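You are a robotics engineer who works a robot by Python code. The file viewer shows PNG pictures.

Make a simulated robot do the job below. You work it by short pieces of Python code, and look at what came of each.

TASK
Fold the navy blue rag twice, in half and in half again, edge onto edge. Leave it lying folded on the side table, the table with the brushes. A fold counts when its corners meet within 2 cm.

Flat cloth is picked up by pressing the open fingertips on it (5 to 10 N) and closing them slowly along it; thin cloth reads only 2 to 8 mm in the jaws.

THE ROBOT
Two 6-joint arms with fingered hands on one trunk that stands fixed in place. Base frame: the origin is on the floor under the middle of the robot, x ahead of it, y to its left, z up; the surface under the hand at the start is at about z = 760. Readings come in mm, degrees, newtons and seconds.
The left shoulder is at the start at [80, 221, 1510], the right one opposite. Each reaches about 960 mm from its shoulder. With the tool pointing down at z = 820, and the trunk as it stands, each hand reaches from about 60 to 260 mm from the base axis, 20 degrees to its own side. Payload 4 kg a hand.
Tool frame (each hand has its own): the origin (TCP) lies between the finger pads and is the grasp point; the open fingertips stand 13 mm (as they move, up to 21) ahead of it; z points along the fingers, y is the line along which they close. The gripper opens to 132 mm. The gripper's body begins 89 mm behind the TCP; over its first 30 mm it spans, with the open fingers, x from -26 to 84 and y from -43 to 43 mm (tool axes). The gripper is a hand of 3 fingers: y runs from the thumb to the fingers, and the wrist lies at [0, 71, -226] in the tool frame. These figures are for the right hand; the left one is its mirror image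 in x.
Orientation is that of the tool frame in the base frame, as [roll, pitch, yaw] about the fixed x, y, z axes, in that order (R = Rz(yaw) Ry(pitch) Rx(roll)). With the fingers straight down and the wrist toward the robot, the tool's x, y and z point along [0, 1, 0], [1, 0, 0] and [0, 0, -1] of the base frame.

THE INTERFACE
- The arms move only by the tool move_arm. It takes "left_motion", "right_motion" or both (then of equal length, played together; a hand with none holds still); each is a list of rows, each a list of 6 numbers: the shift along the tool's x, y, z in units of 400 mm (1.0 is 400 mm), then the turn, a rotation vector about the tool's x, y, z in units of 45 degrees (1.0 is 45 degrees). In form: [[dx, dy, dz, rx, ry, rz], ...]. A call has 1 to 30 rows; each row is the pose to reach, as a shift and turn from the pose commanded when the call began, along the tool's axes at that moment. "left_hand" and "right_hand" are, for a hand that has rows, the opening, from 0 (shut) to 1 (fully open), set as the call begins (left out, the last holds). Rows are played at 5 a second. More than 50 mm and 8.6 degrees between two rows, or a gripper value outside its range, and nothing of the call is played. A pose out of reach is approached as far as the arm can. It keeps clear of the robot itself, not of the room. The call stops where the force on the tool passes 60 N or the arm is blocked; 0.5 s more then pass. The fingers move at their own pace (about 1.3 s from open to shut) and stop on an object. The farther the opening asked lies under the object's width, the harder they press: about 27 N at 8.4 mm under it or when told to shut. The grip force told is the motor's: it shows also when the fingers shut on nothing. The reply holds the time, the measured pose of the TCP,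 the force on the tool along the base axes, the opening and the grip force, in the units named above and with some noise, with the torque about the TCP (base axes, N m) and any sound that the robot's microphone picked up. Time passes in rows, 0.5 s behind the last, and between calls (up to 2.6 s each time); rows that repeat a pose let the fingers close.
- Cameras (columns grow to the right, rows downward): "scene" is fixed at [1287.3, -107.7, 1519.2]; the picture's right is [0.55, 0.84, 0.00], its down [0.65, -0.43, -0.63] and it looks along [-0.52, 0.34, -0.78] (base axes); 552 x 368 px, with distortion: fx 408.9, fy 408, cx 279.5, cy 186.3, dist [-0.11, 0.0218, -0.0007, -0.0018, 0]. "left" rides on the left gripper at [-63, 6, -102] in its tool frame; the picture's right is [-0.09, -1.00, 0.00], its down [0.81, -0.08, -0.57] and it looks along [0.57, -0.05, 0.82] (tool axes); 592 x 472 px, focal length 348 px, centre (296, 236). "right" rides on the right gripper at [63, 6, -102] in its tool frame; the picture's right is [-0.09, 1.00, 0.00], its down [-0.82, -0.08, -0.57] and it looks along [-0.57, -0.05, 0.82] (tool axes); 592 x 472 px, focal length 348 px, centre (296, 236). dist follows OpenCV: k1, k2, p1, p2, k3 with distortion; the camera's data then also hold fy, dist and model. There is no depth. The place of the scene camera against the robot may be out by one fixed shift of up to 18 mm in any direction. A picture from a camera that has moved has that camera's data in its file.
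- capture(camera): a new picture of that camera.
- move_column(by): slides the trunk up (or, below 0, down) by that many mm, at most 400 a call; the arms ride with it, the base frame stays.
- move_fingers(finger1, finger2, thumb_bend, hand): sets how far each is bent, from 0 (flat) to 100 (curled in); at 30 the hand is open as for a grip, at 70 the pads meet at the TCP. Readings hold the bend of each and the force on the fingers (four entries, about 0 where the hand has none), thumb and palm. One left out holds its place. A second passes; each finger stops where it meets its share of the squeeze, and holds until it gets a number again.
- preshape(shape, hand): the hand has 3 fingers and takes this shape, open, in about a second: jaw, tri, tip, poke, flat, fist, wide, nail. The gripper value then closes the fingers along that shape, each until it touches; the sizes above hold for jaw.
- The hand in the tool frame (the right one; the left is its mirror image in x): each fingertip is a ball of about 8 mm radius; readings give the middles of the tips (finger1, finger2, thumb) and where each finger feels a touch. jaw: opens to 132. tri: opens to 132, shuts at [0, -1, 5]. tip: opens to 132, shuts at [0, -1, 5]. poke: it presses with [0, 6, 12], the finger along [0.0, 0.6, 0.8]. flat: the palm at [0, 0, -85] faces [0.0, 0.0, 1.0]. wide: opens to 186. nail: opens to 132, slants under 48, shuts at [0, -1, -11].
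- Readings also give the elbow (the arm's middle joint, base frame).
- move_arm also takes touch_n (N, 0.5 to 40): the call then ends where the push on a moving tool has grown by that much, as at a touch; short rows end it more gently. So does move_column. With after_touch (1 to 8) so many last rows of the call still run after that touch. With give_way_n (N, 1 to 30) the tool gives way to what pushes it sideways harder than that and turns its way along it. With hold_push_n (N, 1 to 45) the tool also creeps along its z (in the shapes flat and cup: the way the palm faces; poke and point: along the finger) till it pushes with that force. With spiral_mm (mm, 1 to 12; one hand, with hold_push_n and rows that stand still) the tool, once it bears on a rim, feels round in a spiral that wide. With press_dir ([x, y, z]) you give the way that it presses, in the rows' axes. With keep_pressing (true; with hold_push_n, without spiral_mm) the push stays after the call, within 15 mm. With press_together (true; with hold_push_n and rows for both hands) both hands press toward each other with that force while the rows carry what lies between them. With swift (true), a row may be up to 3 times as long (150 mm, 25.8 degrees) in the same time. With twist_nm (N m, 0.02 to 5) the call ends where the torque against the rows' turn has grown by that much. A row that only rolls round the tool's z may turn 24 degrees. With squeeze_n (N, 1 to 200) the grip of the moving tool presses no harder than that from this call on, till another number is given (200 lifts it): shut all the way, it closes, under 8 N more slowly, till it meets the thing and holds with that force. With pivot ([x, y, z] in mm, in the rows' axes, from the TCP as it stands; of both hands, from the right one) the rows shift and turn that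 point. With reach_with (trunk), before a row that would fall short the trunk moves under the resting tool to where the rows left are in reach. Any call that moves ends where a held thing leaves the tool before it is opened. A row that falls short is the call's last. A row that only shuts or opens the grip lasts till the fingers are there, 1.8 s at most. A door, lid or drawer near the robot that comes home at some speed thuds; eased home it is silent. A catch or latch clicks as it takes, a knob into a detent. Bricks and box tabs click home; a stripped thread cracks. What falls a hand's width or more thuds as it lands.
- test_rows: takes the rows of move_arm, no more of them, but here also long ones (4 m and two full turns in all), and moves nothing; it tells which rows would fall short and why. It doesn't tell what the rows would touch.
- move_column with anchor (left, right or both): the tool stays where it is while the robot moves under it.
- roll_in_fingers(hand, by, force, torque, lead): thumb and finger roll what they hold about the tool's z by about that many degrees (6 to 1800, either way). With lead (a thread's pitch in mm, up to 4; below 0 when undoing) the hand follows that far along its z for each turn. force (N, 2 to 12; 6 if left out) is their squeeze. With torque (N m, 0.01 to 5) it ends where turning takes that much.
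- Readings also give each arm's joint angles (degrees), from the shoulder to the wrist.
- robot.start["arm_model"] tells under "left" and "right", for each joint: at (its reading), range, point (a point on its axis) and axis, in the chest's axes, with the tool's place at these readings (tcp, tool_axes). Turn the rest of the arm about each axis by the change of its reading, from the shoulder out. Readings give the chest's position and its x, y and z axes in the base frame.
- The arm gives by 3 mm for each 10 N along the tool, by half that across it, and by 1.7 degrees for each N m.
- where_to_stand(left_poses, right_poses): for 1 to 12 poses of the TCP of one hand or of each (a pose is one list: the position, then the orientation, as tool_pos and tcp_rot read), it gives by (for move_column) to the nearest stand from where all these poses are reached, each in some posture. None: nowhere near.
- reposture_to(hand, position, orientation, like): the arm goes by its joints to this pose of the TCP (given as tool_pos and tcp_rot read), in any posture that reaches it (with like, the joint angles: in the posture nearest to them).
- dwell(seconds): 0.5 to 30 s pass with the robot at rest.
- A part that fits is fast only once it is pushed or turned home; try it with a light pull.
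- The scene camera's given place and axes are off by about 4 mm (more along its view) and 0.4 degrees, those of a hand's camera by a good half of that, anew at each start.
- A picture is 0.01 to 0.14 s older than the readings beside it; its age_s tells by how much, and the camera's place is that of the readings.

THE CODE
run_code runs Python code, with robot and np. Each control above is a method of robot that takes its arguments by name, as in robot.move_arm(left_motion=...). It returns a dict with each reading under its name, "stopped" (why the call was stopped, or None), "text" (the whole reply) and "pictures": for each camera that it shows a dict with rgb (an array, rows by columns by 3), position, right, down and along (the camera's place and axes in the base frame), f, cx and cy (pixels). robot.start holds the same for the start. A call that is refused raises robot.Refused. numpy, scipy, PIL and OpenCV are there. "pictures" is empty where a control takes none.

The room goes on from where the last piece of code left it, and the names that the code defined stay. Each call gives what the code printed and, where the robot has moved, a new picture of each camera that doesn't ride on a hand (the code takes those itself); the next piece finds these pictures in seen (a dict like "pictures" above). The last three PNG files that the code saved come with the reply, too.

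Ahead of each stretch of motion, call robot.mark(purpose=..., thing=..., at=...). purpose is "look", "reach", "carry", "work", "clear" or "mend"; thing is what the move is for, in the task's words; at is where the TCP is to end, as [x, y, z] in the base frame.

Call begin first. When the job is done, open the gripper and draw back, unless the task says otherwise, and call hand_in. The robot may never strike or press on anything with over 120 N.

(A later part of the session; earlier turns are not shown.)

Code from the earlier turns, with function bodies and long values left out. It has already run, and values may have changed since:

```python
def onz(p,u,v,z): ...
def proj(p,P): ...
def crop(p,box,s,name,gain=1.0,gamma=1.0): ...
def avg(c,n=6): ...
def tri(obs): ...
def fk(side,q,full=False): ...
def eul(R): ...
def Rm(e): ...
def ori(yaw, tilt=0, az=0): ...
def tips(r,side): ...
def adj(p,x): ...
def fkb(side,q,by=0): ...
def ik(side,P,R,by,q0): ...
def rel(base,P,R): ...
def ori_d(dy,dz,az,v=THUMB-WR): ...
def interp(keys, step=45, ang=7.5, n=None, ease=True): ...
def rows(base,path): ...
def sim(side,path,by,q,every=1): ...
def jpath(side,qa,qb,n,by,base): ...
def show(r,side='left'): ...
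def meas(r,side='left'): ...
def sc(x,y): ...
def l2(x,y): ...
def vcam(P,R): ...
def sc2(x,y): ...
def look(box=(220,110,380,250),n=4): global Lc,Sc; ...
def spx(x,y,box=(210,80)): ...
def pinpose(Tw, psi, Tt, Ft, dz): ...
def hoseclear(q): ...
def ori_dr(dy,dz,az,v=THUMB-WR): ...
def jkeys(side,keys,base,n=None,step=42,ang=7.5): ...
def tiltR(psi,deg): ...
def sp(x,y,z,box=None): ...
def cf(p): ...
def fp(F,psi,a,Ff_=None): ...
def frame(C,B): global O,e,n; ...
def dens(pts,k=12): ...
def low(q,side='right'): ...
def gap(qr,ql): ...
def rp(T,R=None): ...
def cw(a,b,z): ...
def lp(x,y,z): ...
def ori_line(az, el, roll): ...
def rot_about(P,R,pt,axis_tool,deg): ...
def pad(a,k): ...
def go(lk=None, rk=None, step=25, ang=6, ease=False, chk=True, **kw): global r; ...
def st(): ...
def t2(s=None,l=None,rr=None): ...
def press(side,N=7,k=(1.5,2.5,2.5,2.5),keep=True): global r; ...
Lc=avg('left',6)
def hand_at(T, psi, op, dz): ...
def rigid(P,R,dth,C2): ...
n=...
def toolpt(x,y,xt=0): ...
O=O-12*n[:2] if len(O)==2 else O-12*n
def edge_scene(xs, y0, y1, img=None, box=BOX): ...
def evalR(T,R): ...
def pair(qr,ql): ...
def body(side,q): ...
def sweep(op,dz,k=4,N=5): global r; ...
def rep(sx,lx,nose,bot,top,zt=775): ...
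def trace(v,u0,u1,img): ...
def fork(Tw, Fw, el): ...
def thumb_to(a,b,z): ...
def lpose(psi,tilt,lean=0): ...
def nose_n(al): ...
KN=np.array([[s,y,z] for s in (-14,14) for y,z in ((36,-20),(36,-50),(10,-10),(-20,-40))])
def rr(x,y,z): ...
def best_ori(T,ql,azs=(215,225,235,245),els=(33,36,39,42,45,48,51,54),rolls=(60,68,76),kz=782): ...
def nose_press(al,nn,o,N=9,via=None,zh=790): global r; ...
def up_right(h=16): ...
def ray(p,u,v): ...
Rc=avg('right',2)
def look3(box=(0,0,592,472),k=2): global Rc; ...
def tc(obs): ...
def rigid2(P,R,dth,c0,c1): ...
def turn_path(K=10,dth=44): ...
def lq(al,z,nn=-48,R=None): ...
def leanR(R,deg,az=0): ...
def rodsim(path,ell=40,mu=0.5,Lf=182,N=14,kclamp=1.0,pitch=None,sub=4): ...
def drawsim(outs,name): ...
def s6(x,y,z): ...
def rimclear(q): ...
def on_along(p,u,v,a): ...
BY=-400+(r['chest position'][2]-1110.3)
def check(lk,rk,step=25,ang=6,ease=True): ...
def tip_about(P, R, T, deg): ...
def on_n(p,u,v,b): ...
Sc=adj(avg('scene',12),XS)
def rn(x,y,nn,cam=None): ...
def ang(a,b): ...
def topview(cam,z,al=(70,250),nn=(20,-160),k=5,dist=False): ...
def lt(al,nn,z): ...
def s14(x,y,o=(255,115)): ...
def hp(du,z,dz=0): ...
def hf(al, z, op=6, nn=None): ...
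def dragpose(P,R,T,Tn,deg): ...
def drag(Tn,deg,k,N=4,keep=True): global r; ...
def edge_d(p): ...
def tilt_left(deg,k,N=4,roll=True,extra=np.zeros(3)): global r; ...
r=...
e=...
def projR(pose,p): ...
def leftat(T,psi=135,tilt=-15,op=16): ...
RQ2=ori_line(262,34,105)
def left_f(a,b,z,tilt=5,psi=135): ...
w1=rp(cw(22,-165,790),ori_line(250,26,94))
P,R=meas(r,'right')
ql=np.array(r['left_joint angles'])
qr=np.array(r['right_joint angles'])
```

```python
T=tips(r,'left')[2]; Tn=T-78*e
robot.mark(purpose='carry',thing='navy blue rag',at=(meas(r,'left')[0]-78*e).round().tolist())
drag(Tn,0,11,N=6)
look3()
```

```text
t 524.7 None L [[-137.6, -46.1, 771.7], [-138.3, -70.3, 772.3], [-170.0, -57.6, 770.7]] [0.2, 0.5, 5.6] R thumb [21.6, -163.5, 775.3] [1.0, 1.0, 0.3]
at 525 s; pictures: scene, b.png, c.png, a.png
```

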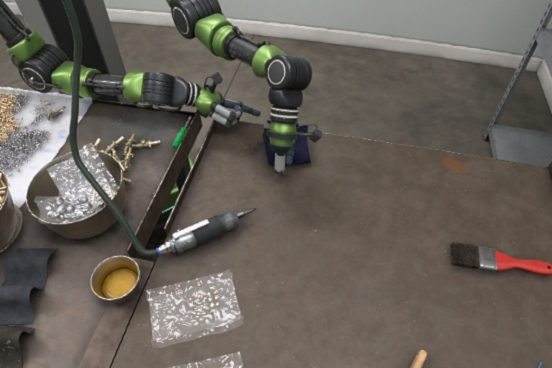

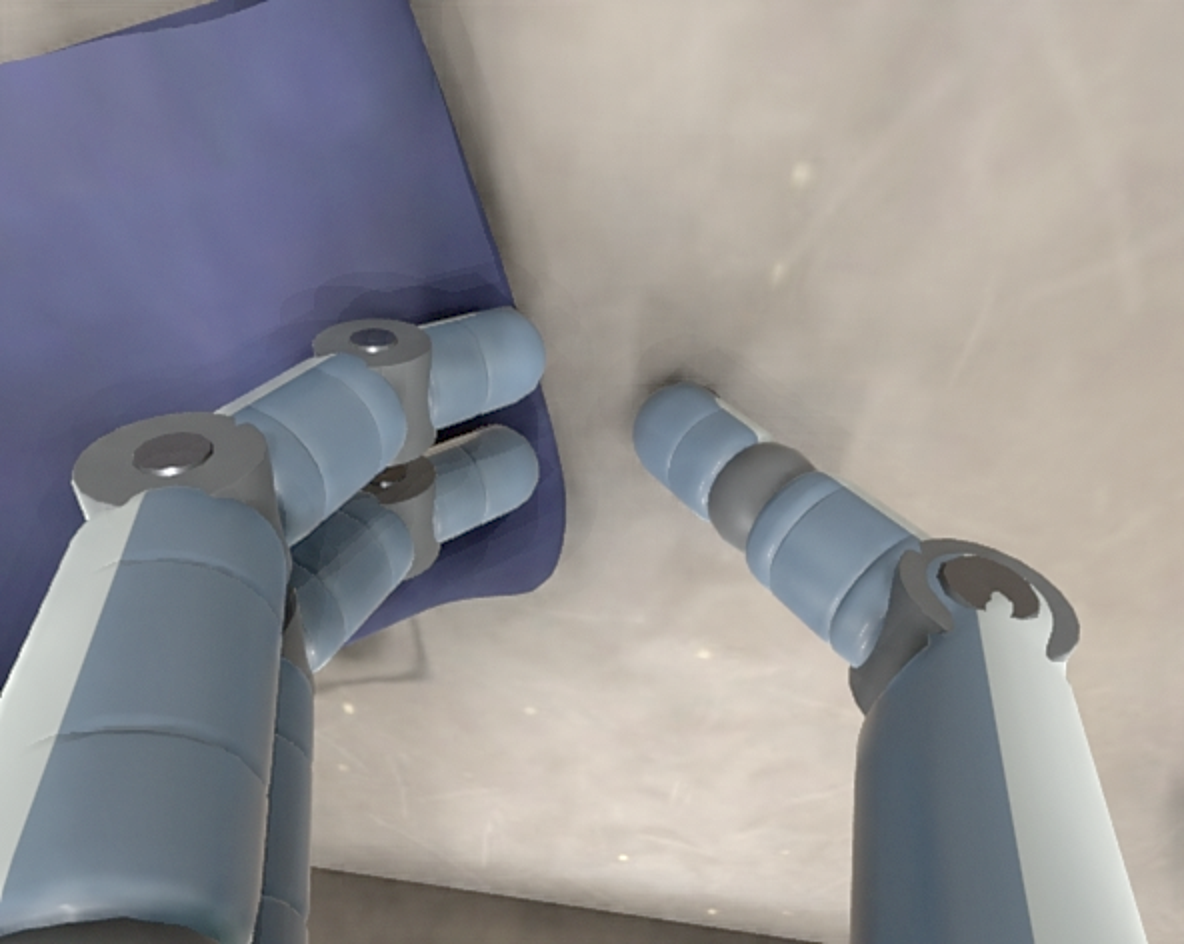

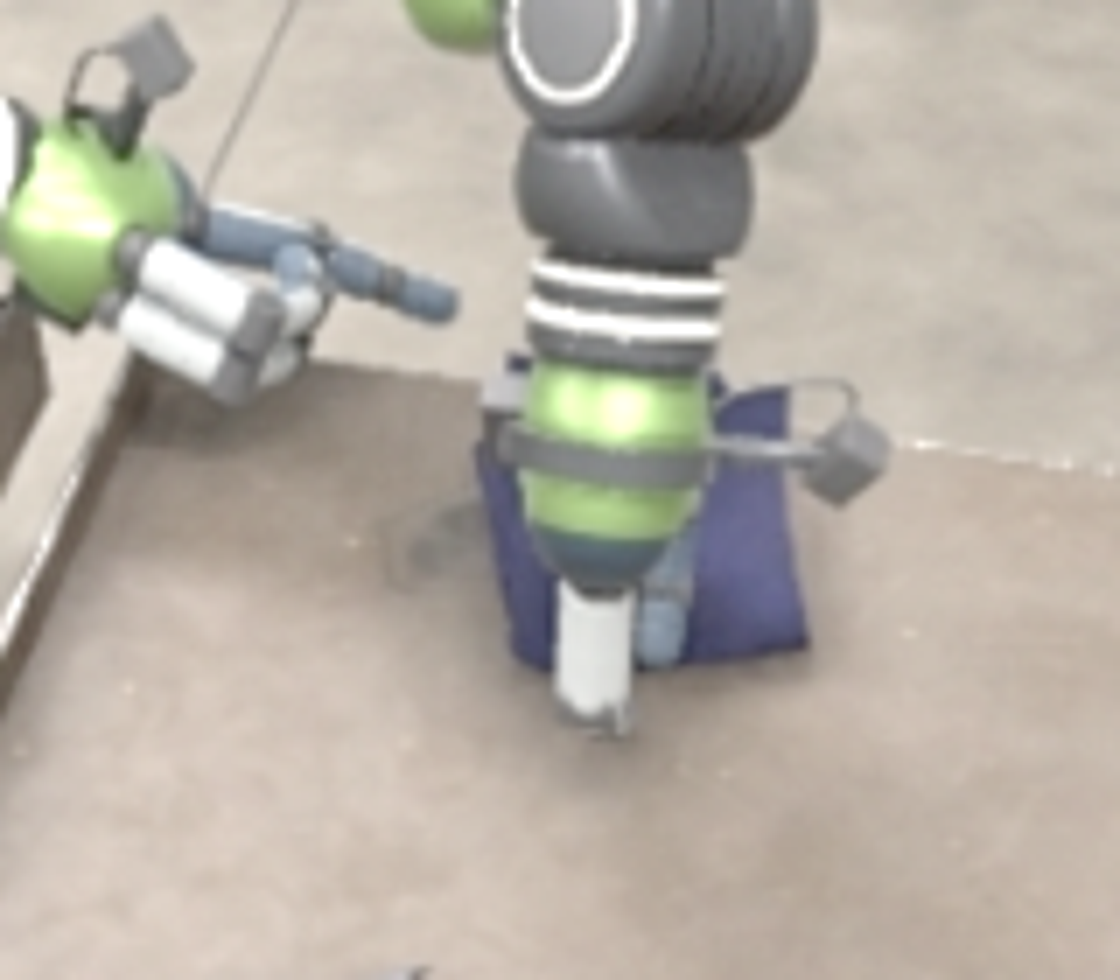

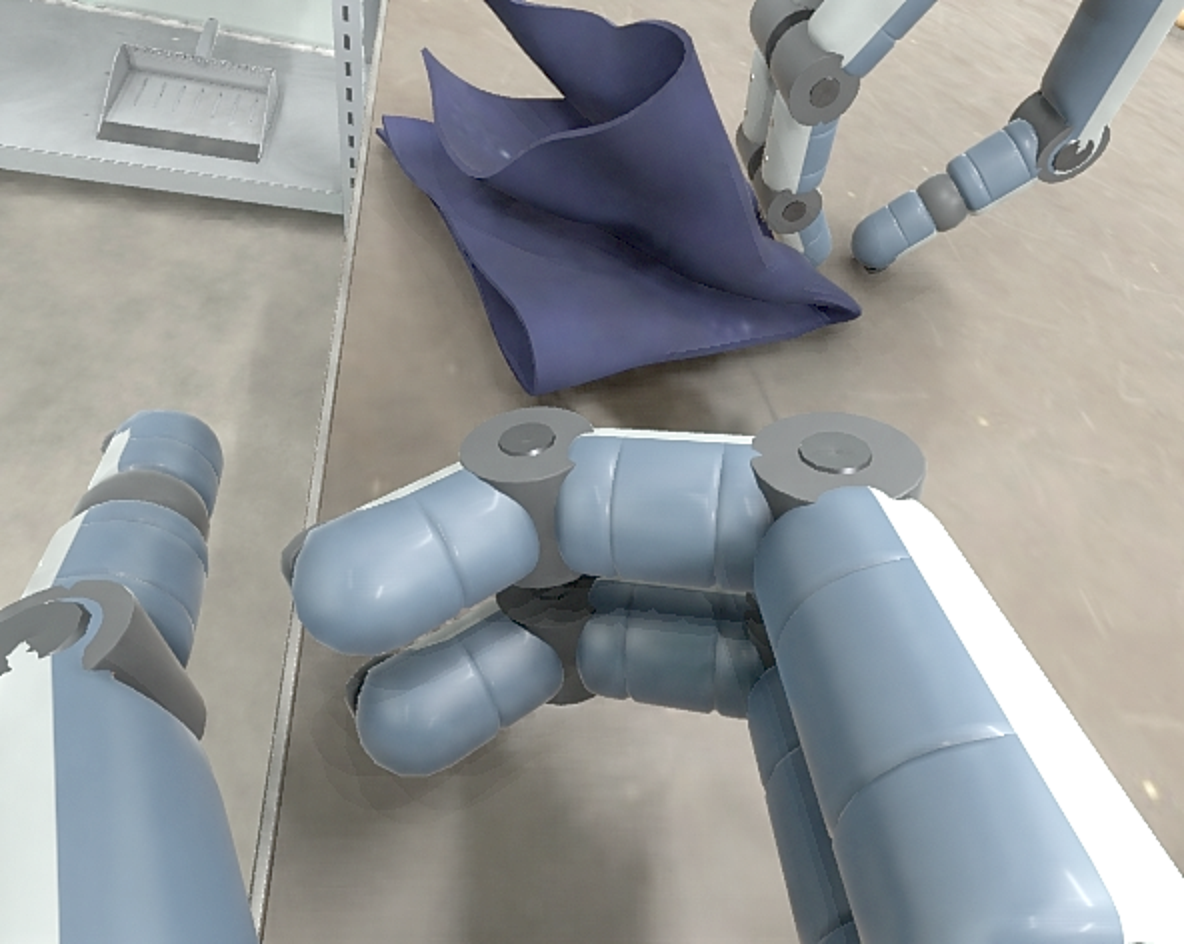

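```python
crop(Rc,(180,0,440,205),4,'a.png',1.6,0.5)
crop(Sc,(250,110,330,185),14,'c.png',1.6,0.55)
print('NR',t2(s=(510,358),rr=(688,45)),'NL',t2(s=(477,450),rr=(535,385)),'hemnose',t2(l=(545,580),rr=(858,314)))
print('B',rr(377,131,762),'A',rr(383,116,765),'NLbottom',rr(533,393,761))
for z in (780,790,800,810): print(z,'D',rr(425,48,z),'Ddip',rr(480,178,z),'kink',rr(765,270,z),'C',cf(sp(788,388,z)))
print('nose',[lp(*p,766).tolist() for p in [(410,0),(515,305),(565,510),(545,585)]])
```

```text
NR ([-66.6, -111.2, 837.6], 3.7) NL ([-47.8, -131.2, 767.6], 0.5) hemnose ([-146.9, -96.2, 773.0], 0.7)
B [ -3.4 -26.  762. ] A [ -5.  -22.2 765. ] NLbottom [ -48.4 -127.6  761. ]
780 D [-16.5  -5.6 780. ] Ddip [-33.4 -69.4 780. ] kink [-113.3  -91.1  780. ] C [ -3.3 -20.9 780. ]
790 D [-16.8 -26.4 790. ] Ddip [-32.2 -84.6 790. ] kink [-105.1 -104.4  790. ] C [-14.2 -19.7 790. ]
800 D [-17.1 -47.2 800. ] Ddip [-31.  -99.8 800. ] kink [ -96.8 -117.7  800. ] C [-25.1 -18.5 800. ]
810 D [-17.4 -68.  810. ] Ddip [ -29.8 -114.9  810. ] kink [ -88.6 -131.   810. ] C [-36.1 -17.3 810. ]
nose [[-120.8, 0.8, 766.0], [-137.2, -40.7, 766.0], [-149.6, -83.2, 766.0], [-147.0, -105.2, 766.0]]
at 525 s; pictures: a.png, c.png
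```

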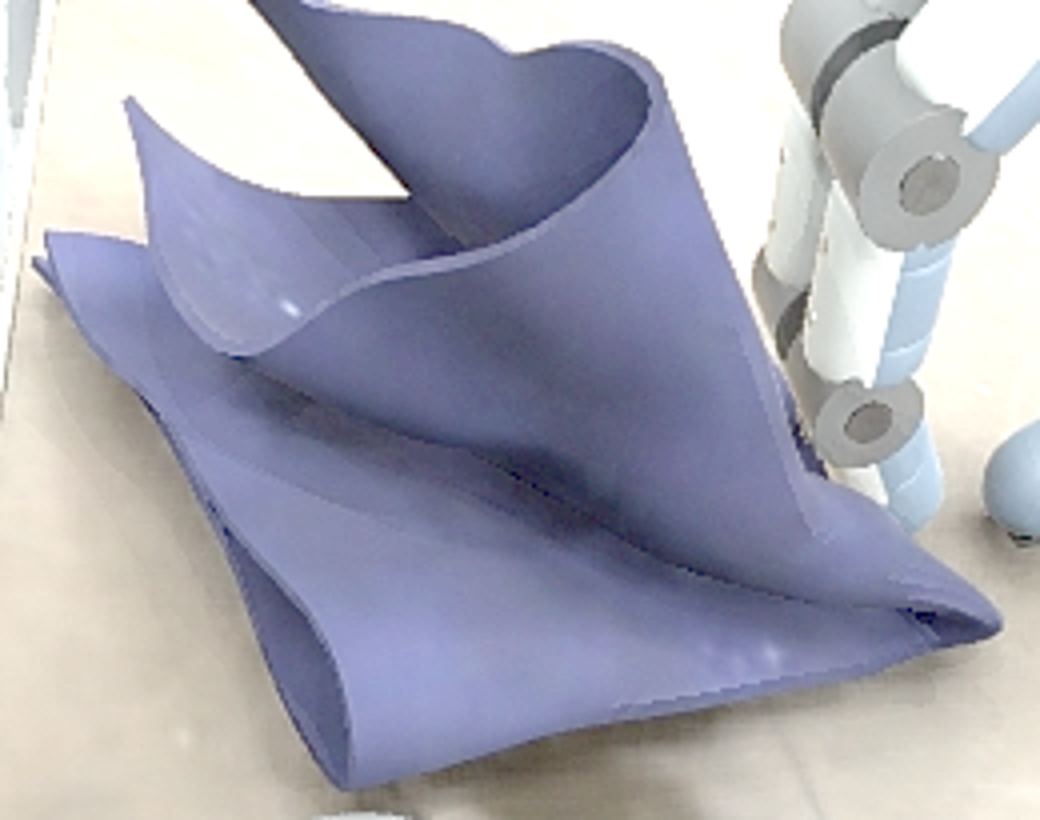

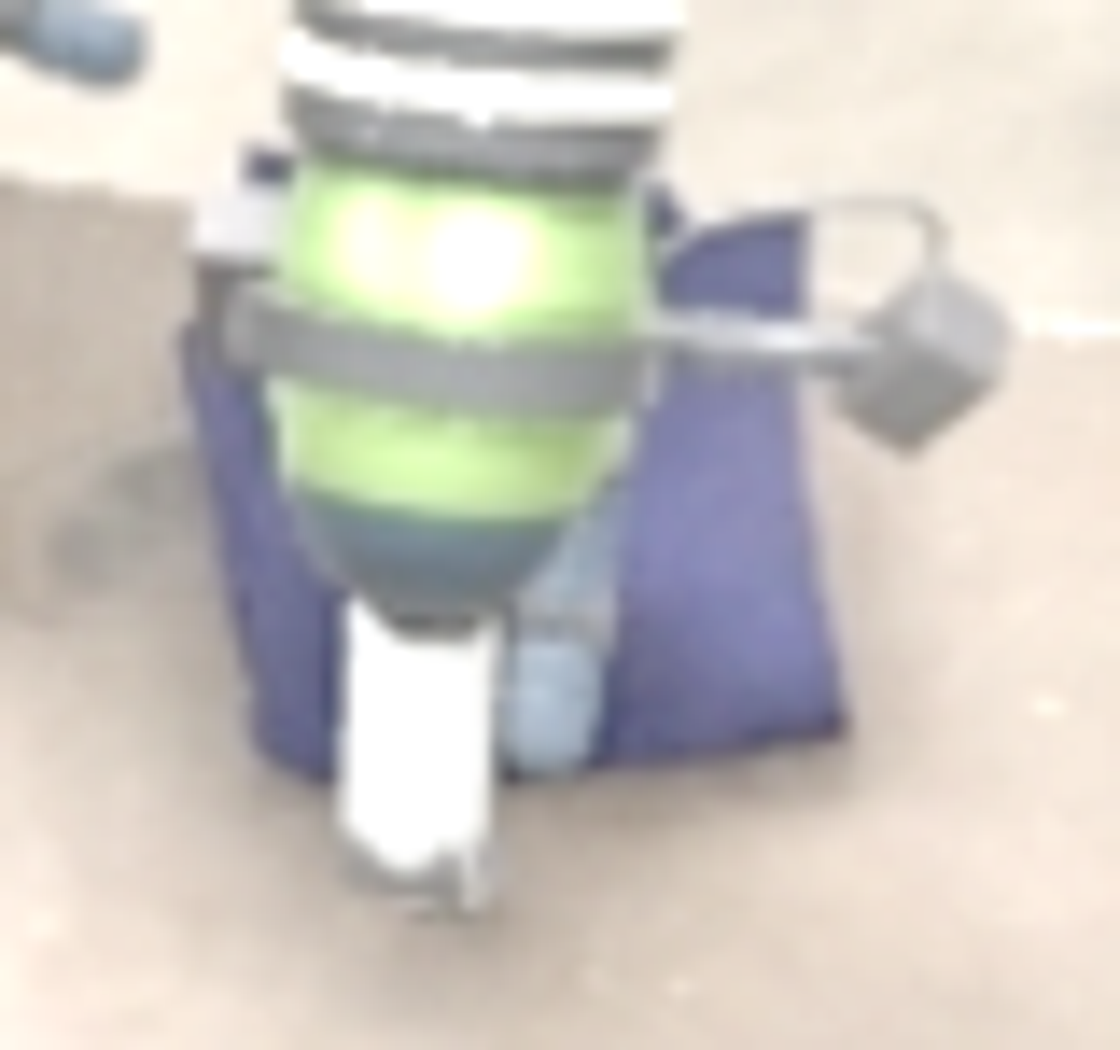

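```python
ql=np.array(r['left_joint angles']); qr=np.array(r['right_joint angles'])
lp2=left_f(-72,-66,779,3,151); qL2,er=ik('left',*lp2,BY,ql); print('left2',round(er,1),qL2.round().tolist())
for T in [(-127,-97,777),(-132,-96,777)]:
    res=[]
    for az in range(225,285,5):
        for el in (26,32,38,44):
            for ro in (92,105,120):
                p2=rp(cw(*T),ori_line(az,el,ro)); q,e2=ik('right',*p2,BY,qr); kn=(p2[0]+KN@p2[1].T)[:,2].min()
                if e2<1 and low(q)>=812 and rimclear(q)>=25 and hoseclear(q)[0]>=35 and kn>785: res.append((min(gap(q,ql),gap(q,qL2)),gap(q,ql),gap(q,qL2),az,el,ro,rimclear(q),hoseclear(q)[0],round(kn)))
    res.sort(reverse=True); print(T,len(res),res[:6])
for psi in (61,100,151,200,241):
    ps=left_f(-90,-95,779,0,psi); q,er=ik('left',*ps,BY,ql); print(psi,round(er,1),q.round().tolist())
```

```text
left2 0.0 [13.0, 34.0, 0.0, 72.0, 24.0, -78.0, 139.0]
(-127, -97, 777) 96 [(7, 7, 27, 260, 44, 92, 95, 47, 808), (7, 7, 27, 260, 38, 92, 82, 42, 803), (7, 7, 27, 260, 32, 105, 63, 39, 806), (7, 7, 27, 260, 32, 92, 64, 39, 797), (7, 7, 27, 260, 26, 120, 42, 36, 806), (7, 7, 27, 260, 26, 105, 43, 36, 799)]
(-132, -96, 777) 90 [(5, 5, 30, 260, 44, 92, 95, 42, 808), (5, 5, 30, 260, 38, 105, 83, 38, 812), (5, 5, 30, 260, 38, 92, 83, 38, 803), (5, 5, 30, 255, 44, 92, 92, 55, 808), (5, 5, 30, 255, 38, 105, 79, 52, 812), (5, 5, 30, 255, 38, 92, 79, 52, 803)]
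61 19.6 [11.0, 49.0, 0.0, 42.0, 34.0, -116.0, 59.0]
100 0.0 [12.0, 38.0, 0.0, 65.0, 41.0, -101.0, 97.0]
151 0.0 [10.0, 30.0, 0.0, 78.0, 25.0, -77.0, 142.0]
200 92.1 [12.0, 28.0, 0.0, 81.0, 7.0, -68.0, 172.0]
241 276.9 [24.0, 22.0, 0.0, 79.0, 18.0, -54.0, 172.0]
at 525 s; pictures: none, as the robot has not moved
```

```python
for p in [(545,585),(500,594),(460,598),(410,617),(360,638),(0,670)]: print(p,[lp(*p,z).tolist() for z in (765,775,785,795)])
for p in [(830,305),(760,300),(700,285),(660,362),(760,343),(800,262)]: print(p,[rr(*p,z).tolist() for z in (762,768,775,785)])
print(pair(ik('right',*rp(cw(-124,-97,777),ori_line(255,38,95)),BY,qr)[0],ql))
```

```text
(545, 585) [[-147.0, -106.1, 765.0], [-147.7, -96.3, 775.0], [-148.5, -86.4, 785.0], [-149.2, -76.5, 795.0]]
(500, 594) [[-136.9, -111.0, 765.0], [-138.5, -100.7, 775.0], [-140.1, -90.4, 785.0], [-141.8, -80.1, 795.0]]
(460, 598) [[-127.6, -114.2, 765.0], [-130.0, -103.6, 775.0], [-132.5, -93.0, 785.0], [-134.9, -82.4, 795.0]]
(410, 617) [[-115.4, -123.1, 765.0], [-119.0, -111.7, 775.0], [-122.5, -100.3, 785.0], [-126.0, -88.9, 795.0]]
(360, 638) [[-102.4, -133.3, 765.0], [-107.1, -121.1, 775.0], [-111.8, -108.8, 785.0], [-116.5, -96.5, 795.0]]
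(0, 670) [[2.3, -168.9, 765.0], [-11.7, -153.4, 775.0], [-25.6, -138.0, 785.0], [-39.5, -122.6, 795.0]]
(830, 305) [[-148.1, -80.3, 762.0], [-142.2, -87.7, 768.0], [-135.4, -96.3, 775.0], [-125.7, -108.6, 785.0]]
(760, 300) [[-122.5, -82.3, 762.0], [-117.8, -89.6, 768.0], [-112.3, -98.1, 775.0], [-104.6, -110.2, 785.0]]
(700, 285) [[-102.8, -79.0, 762.0], [-99.0, -86.4, 768.0], [-94.6, -95.1, 775.0], [-88.3, -107.5, 785.0]]
(660, 362) [[-84.3, -113.4, 762.0], [-81.4, -119.3, 768.0], [-77.9, -126.1, 775.0], [-73.0, -135.9, 785.0]]
(760, 343) [[-117.7, -101.5, 762.0], [-113.2, -107.9, 768.0], [-108.0, -115.4, 775.0], [-100.6, -126.1, 785.0]]
(800, 262) [[-142.9, -60.4, 762.0], [-137.3, -68.6, 768.0], [-130.8, -78.3, 775.0], [-121.4, -92.1, 785.0]]
(8, 'thumb', [699.0, 269.0, 777.0], 'fing', [735.0, 285.0, 772.0])
at 525 s; pictures: none, as the robot has not moved
```

```python
RQ3=ori_line(255,38,95)
robot.mark(purpose='mend',thing='navy blue rag',at=rp(cw(-121,-98,777),RQ3)[0].round().tolist())
rk=[rp(cw(0,-170,803),ori_line(250,30,94)),rp(cw(-105,-160,812),RQ3),rp(cw(-123,-104,806),RQ3),rp(cw(-122,-98,786),RQ3)]
ok=go(None,rk,step=25,ease=True)
if ok: press('right',9,k=(2,4,5,5,5,5))
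look3()
```

```text
rows 12 err 0.0 gap 9.0 hose 52.0 low 838.0
t 528.5 None L [[-137.9, -46.1, 772.2], [-138.8, -70.4, 772.0], [-170.5, -57.6, 770.4]] [-0.1, 0.9, 5.9] R thumb [-121.0, -98.1, 787.8] [0.0, -0.2, 0.7]
t 529.9 None L [[-137.9, -45.3, 772.3], [-138.8, -69.5, 772.1], [-170.5, -56.8, 770.5]] [-0.6, 0.1, 5.4] R thumb [-121.2, -97.9, 776.8] [-0.2, 0.3, 7.9]
at 530 s; pictures: scene, b.png, c.png, a.png
```

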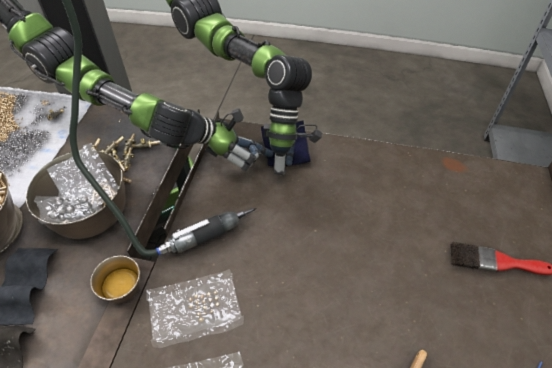

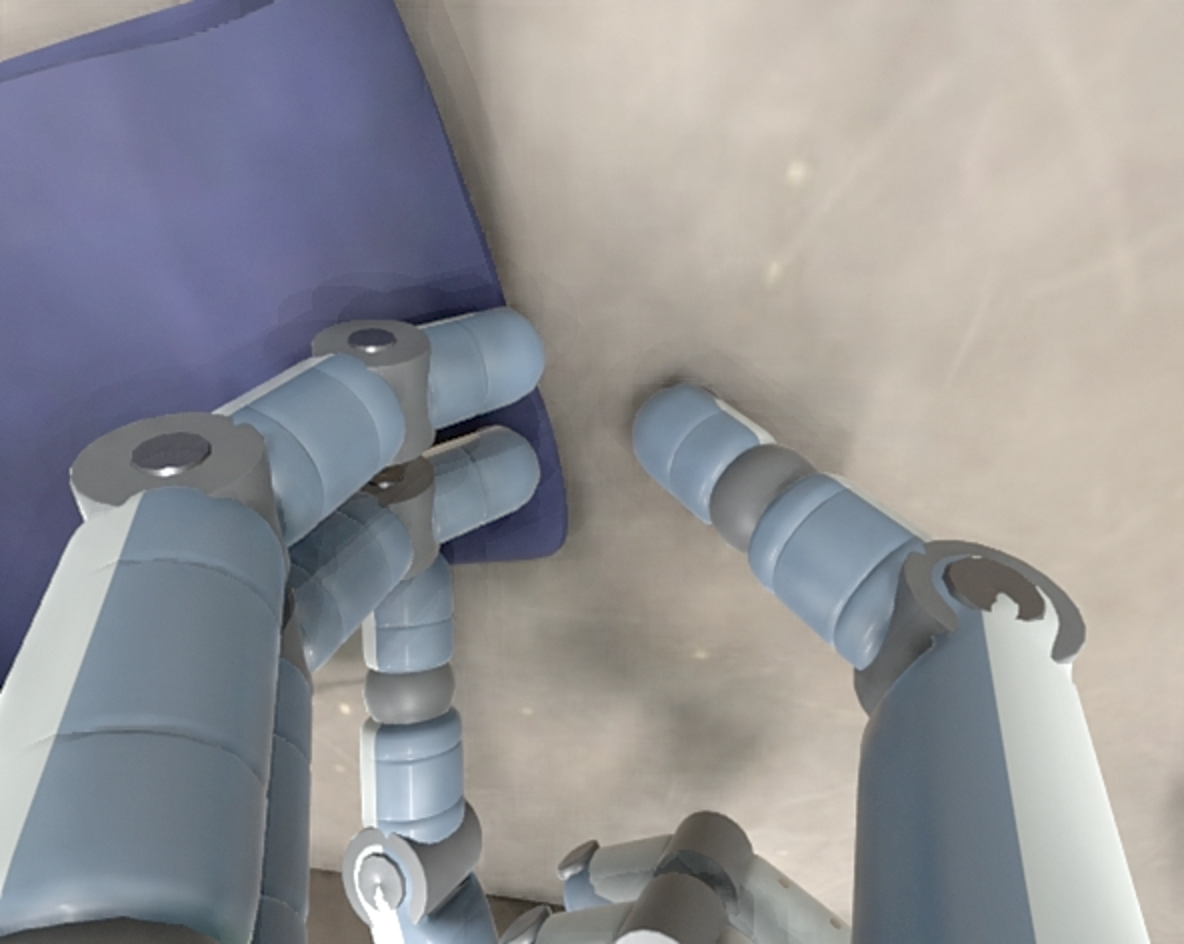

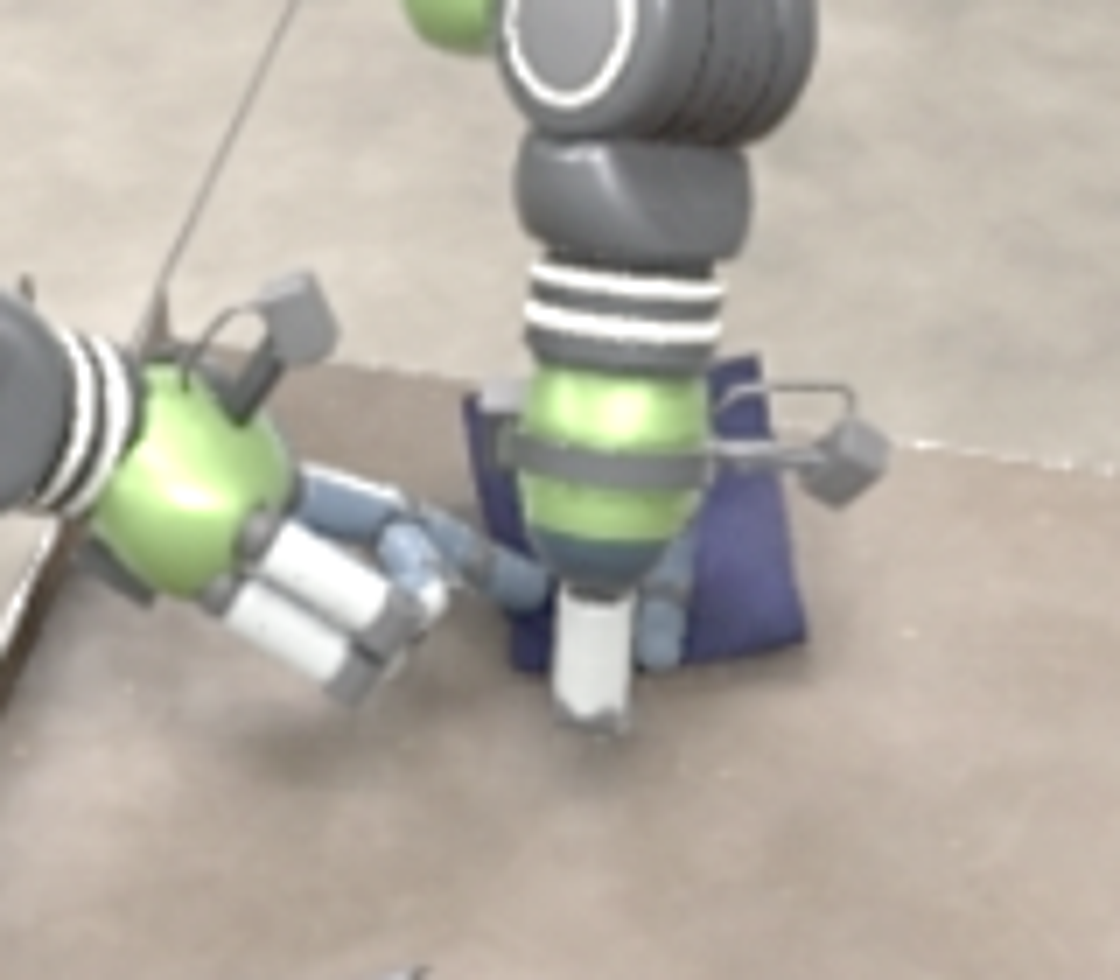

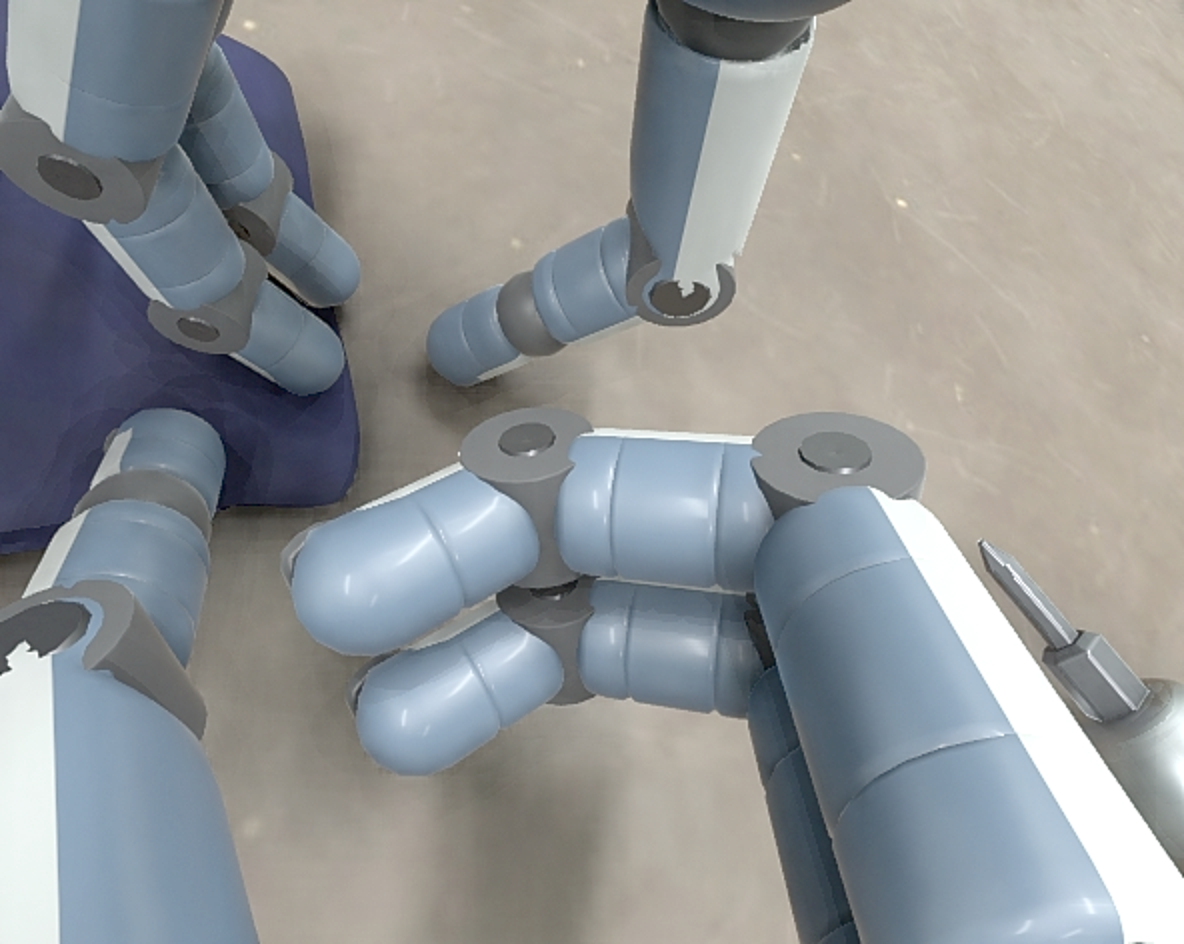

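```python
robot.mark(purpose='mend',thing='navy blue rag',at=left_f(-72,-58,778,0,151)[0].round().tolist())
lk=[left_f(-140,-52,800,3,141),left_f(-112,-48,806,0,149),left_f(-76,-57,798,0,151),left_f(-73,-58,790,0,151)]
ok=go(lk,None,step=18,ease=True)
look3()
```

```text
rows 9 err 0.0 gap 19.0 hose 61.0 low 927.0
t 532.3 None L [[-68.6, -47.2, 785.9], [-75.8, -70.4, 785.7], [-103.1, -50.0, 787.1]] [-0.1, 1.3, 0.0] R thumb [-121.7, -98.1, 775.9] [-0.8, 0.1, 7.6]
at 532 s; pictures: scene, b.png, c.png, a.png
```

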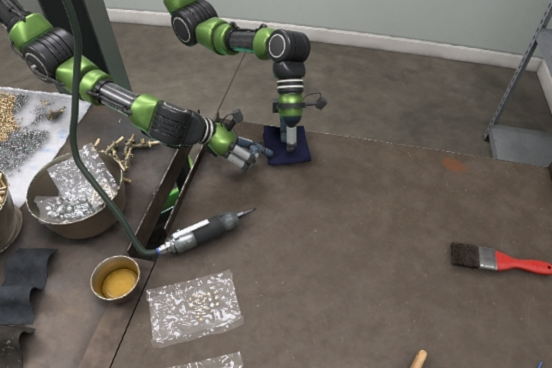

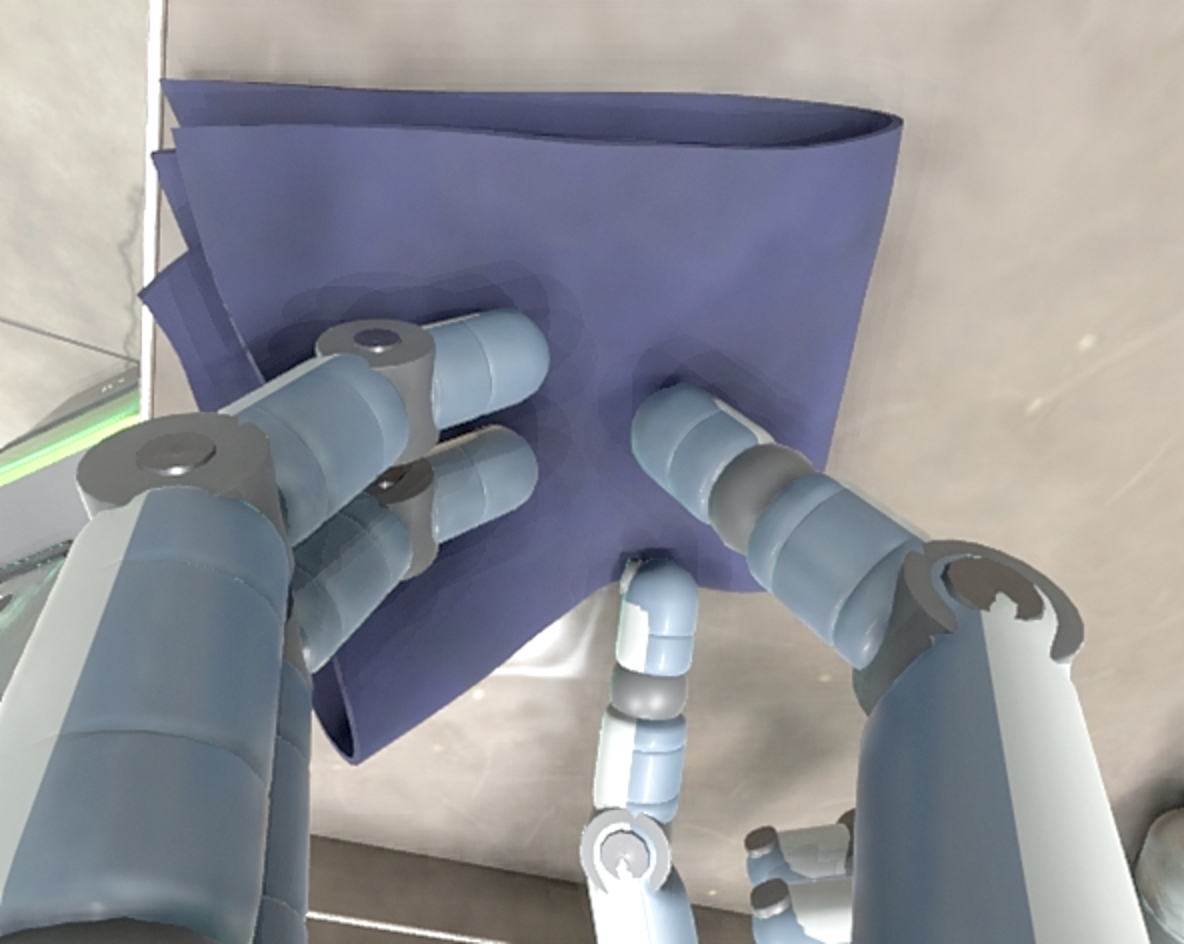

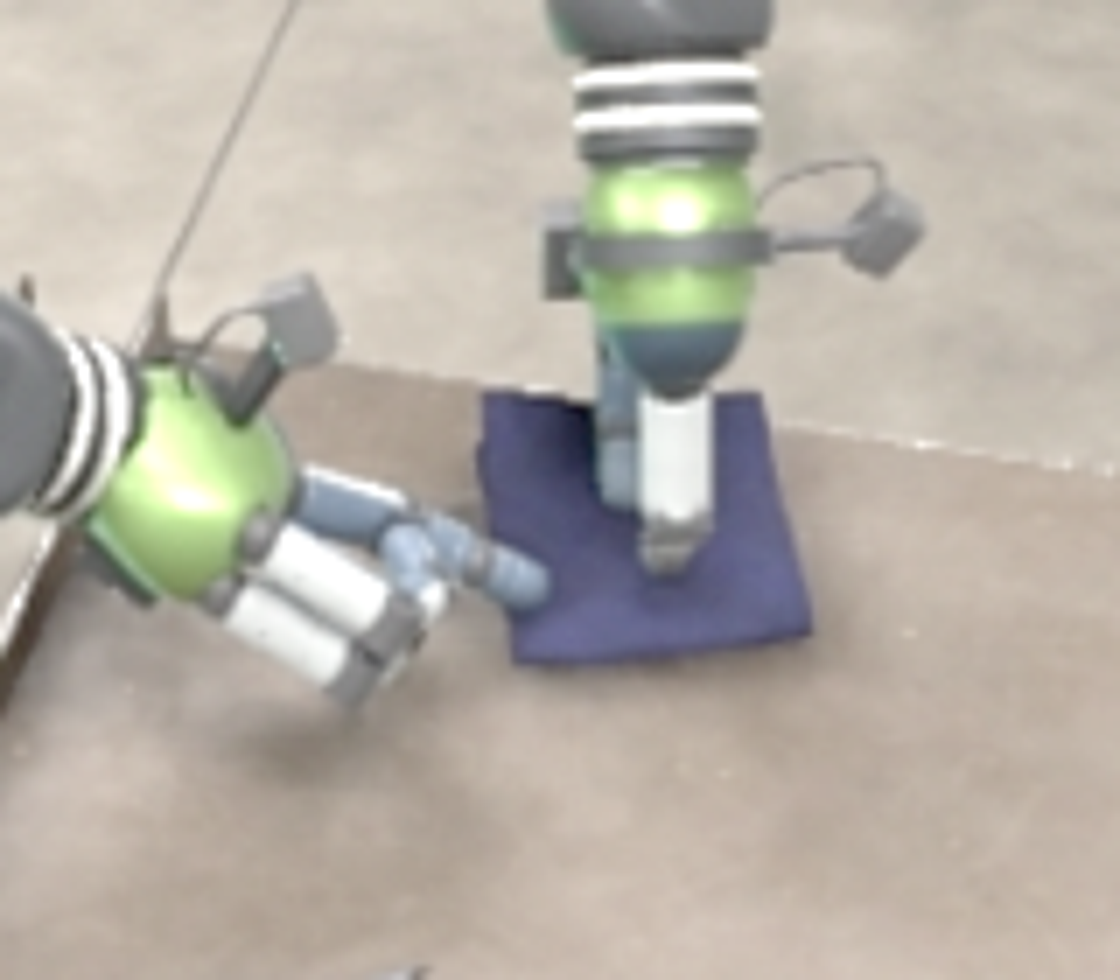

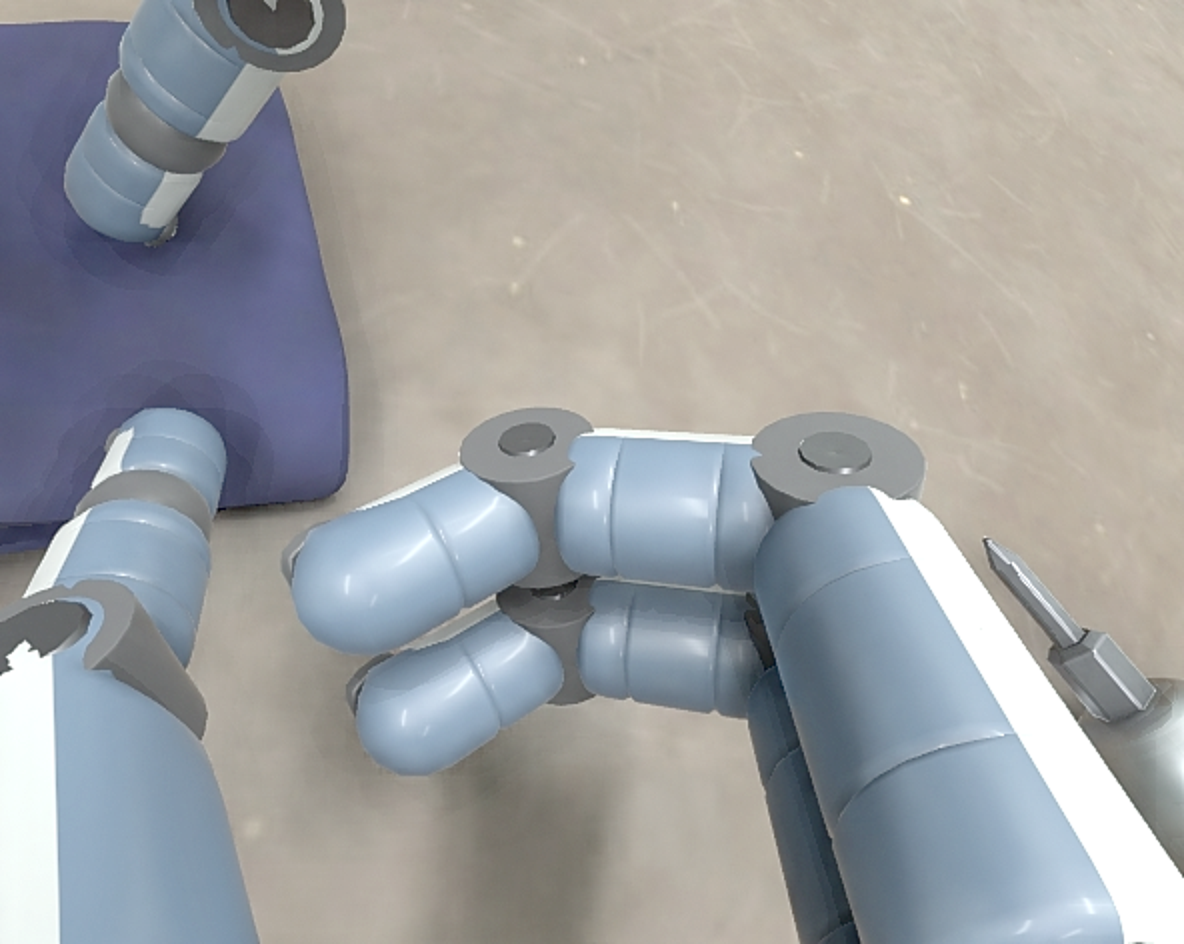

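```python
Bw=onz(Lc,*l2(163,80),761); Nw=onz(Lc,*l2(901,121),776)
print('B',Bw.round(1),edge_d(Bw),'nose',Nw.round(1),t2(l=(901,121),s=(812,628)))
O_old,e_old,n_old=O.copy(),e.copy(),n.copy()
Nw0=Nw.copy(); Nw0[2]=0; Bw0=Bw.copy(); Bw0[2]=0
frame(Nw0,Bw0)
st(); print('Lc',cf(Lc['position']))
for nm,p in dict(B=(163,80),C=(173,129),A=(152,154),D=(139,295),NR=(355,763),NRtop=(333,660),hem=(600,590),hemnose=(760,590)).items():
    print(nm,[lp(*p,z).tolist() for z in (761,768,775,785,795,805)])
print('C',t2(l=(173,129),s=(760,394)),'NR',t2(l=(355,763),s=(484,394)),'NL',[cf(sp(477,455,z)).tolist() for z in (762,770)])
crop(Lc,(50,20,200,230),4,'b.png',1.6,0.5)
```

```text
B [657.6 399.  761. ] 2.8796047134348597 nose [762.6 348.4 776. ] ([-115.2, 5.2, 770.4], 1.3)
axis 154.3 C [762.6 348.4   0. ] B [657.6 399.    0. ] [116.5  -0.    0. ]
t 532.3 None L [[58.7, -33.6, 785.9], [59.6, -57.9, 785.7], [27.0, -47.6, 787.1]] [-0.1, 1.3, 0.0] R thumb [25.4, -99.2, 775.9] [-0.8, 0.1, 7.6]
Lc [ 47.3  15.5 891.6]
B [[116.5, -0.0, 761.0], [112.8, 0.8, 768.0], [109.1, 1.7, 775.0], [103.8, 2.8, 785.0], [98.5, 4.0, 795.0], [93.2, 5.2, 805.0]]
C [[117.2, -7.3, 761.0], [113.4, -6.1, 768.0], [109.7, -4.9, 775.0], [104.3, -3.1, 785.0], [99.0, -1.4, 795.0], [93.6, 0.4, 805.0]]
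A [[122.0, -11.4, 761.0], [118.0, -9.9, 768.0], [114.0, -8.5, 775.0], [108.3, -6.5, 785.0], [102.6, -4.4, 795.0], [96.8, -2.3, 805.0]]
D [[132.9, -37.0, 761.0], [128.3, -34.2, 768.0], [123.7, -31.4, 775.0], [117.1, -27.4, 785.0], [110.6, -23.3, 795.0], [104.0, -19.3, 805.0]]
NR [[116.6, -193.5, 761.0], [112.9, -182.3, 768.0], [109.2, -171.1, 775.0], [103.9, -155.1, 785.0], [98.6, -139.1, 795.0], [93.3, -123.1, 805.0]]
NRtop [[114.6, -143.2, 761.0], [111.0, -134.7, 768.0], [107.4, -126.2, 775.0], [102.3, -114.0, 785.0], [97.1, -101.9, 795.0], [92.0, -89.7, 805.0]]
hem [[40.5, -113.6, 761.0], [40.8, -106.7, 768.0], [41.2, -99.8, 775.0], [41.7, -89.9, 785.0], [42.2, -80.0, 795.0], [42.8, -70.1, 805.0]]
hemnose [[-1.2, -112.4, 761.0], [1.4, -105.6, 768.0], [4.0, -98.7, 775.0], [7.7, -88.9, 785.0], [11.4, -79.1, 795.0], [15.2, -69.3, 805.0]]
C ([101.0, -1.3, 789.3], 1.3) NR ([86.5, -105.2, 815.0], 1.4) NL [[108.8, -106.4, 762.0], [100.4, -107.0, 770.0]]
at 532 s; pictures: b.png
```

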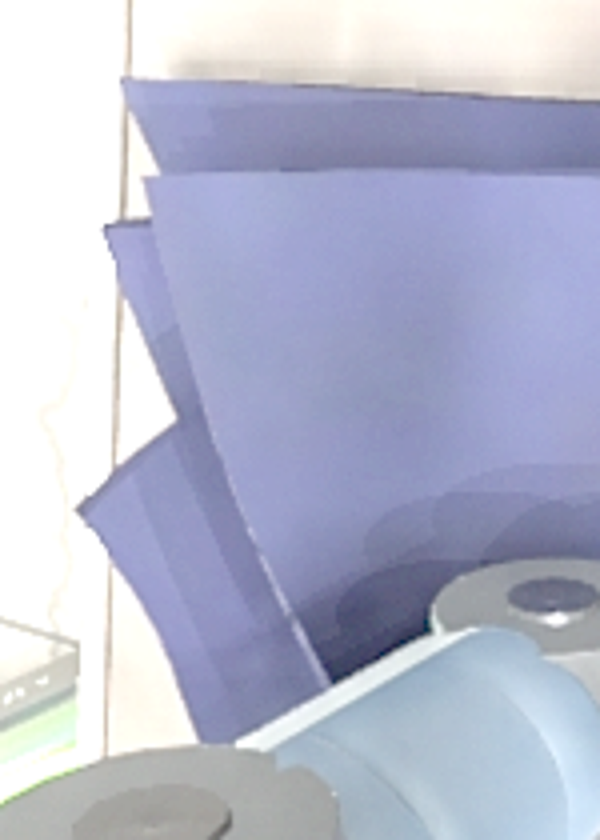

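```python
press('left',7,k=(2,4,5,5,5))
look3()
print('NR',[cf(sp(484,394,z)).tolist() for z in (790,800,810)])
```

```text
t 533.9 None L [[56.9, -34.5, 776.8], [59.0, -58.3, 776.9], [26.4, -48.0, 778.3]] [-0.5, 1.1, 8.6] R thumb [24.8, -100.6, 776.4] [-1.0, -0.2, 8.6]
NR [[111.8, -102.6, 790.0], [100.9, -103.6, 800.0], [90.0, -104.5, 810.0]]
at 534 s; pictures: scene, b.png, c.png, a.png
```

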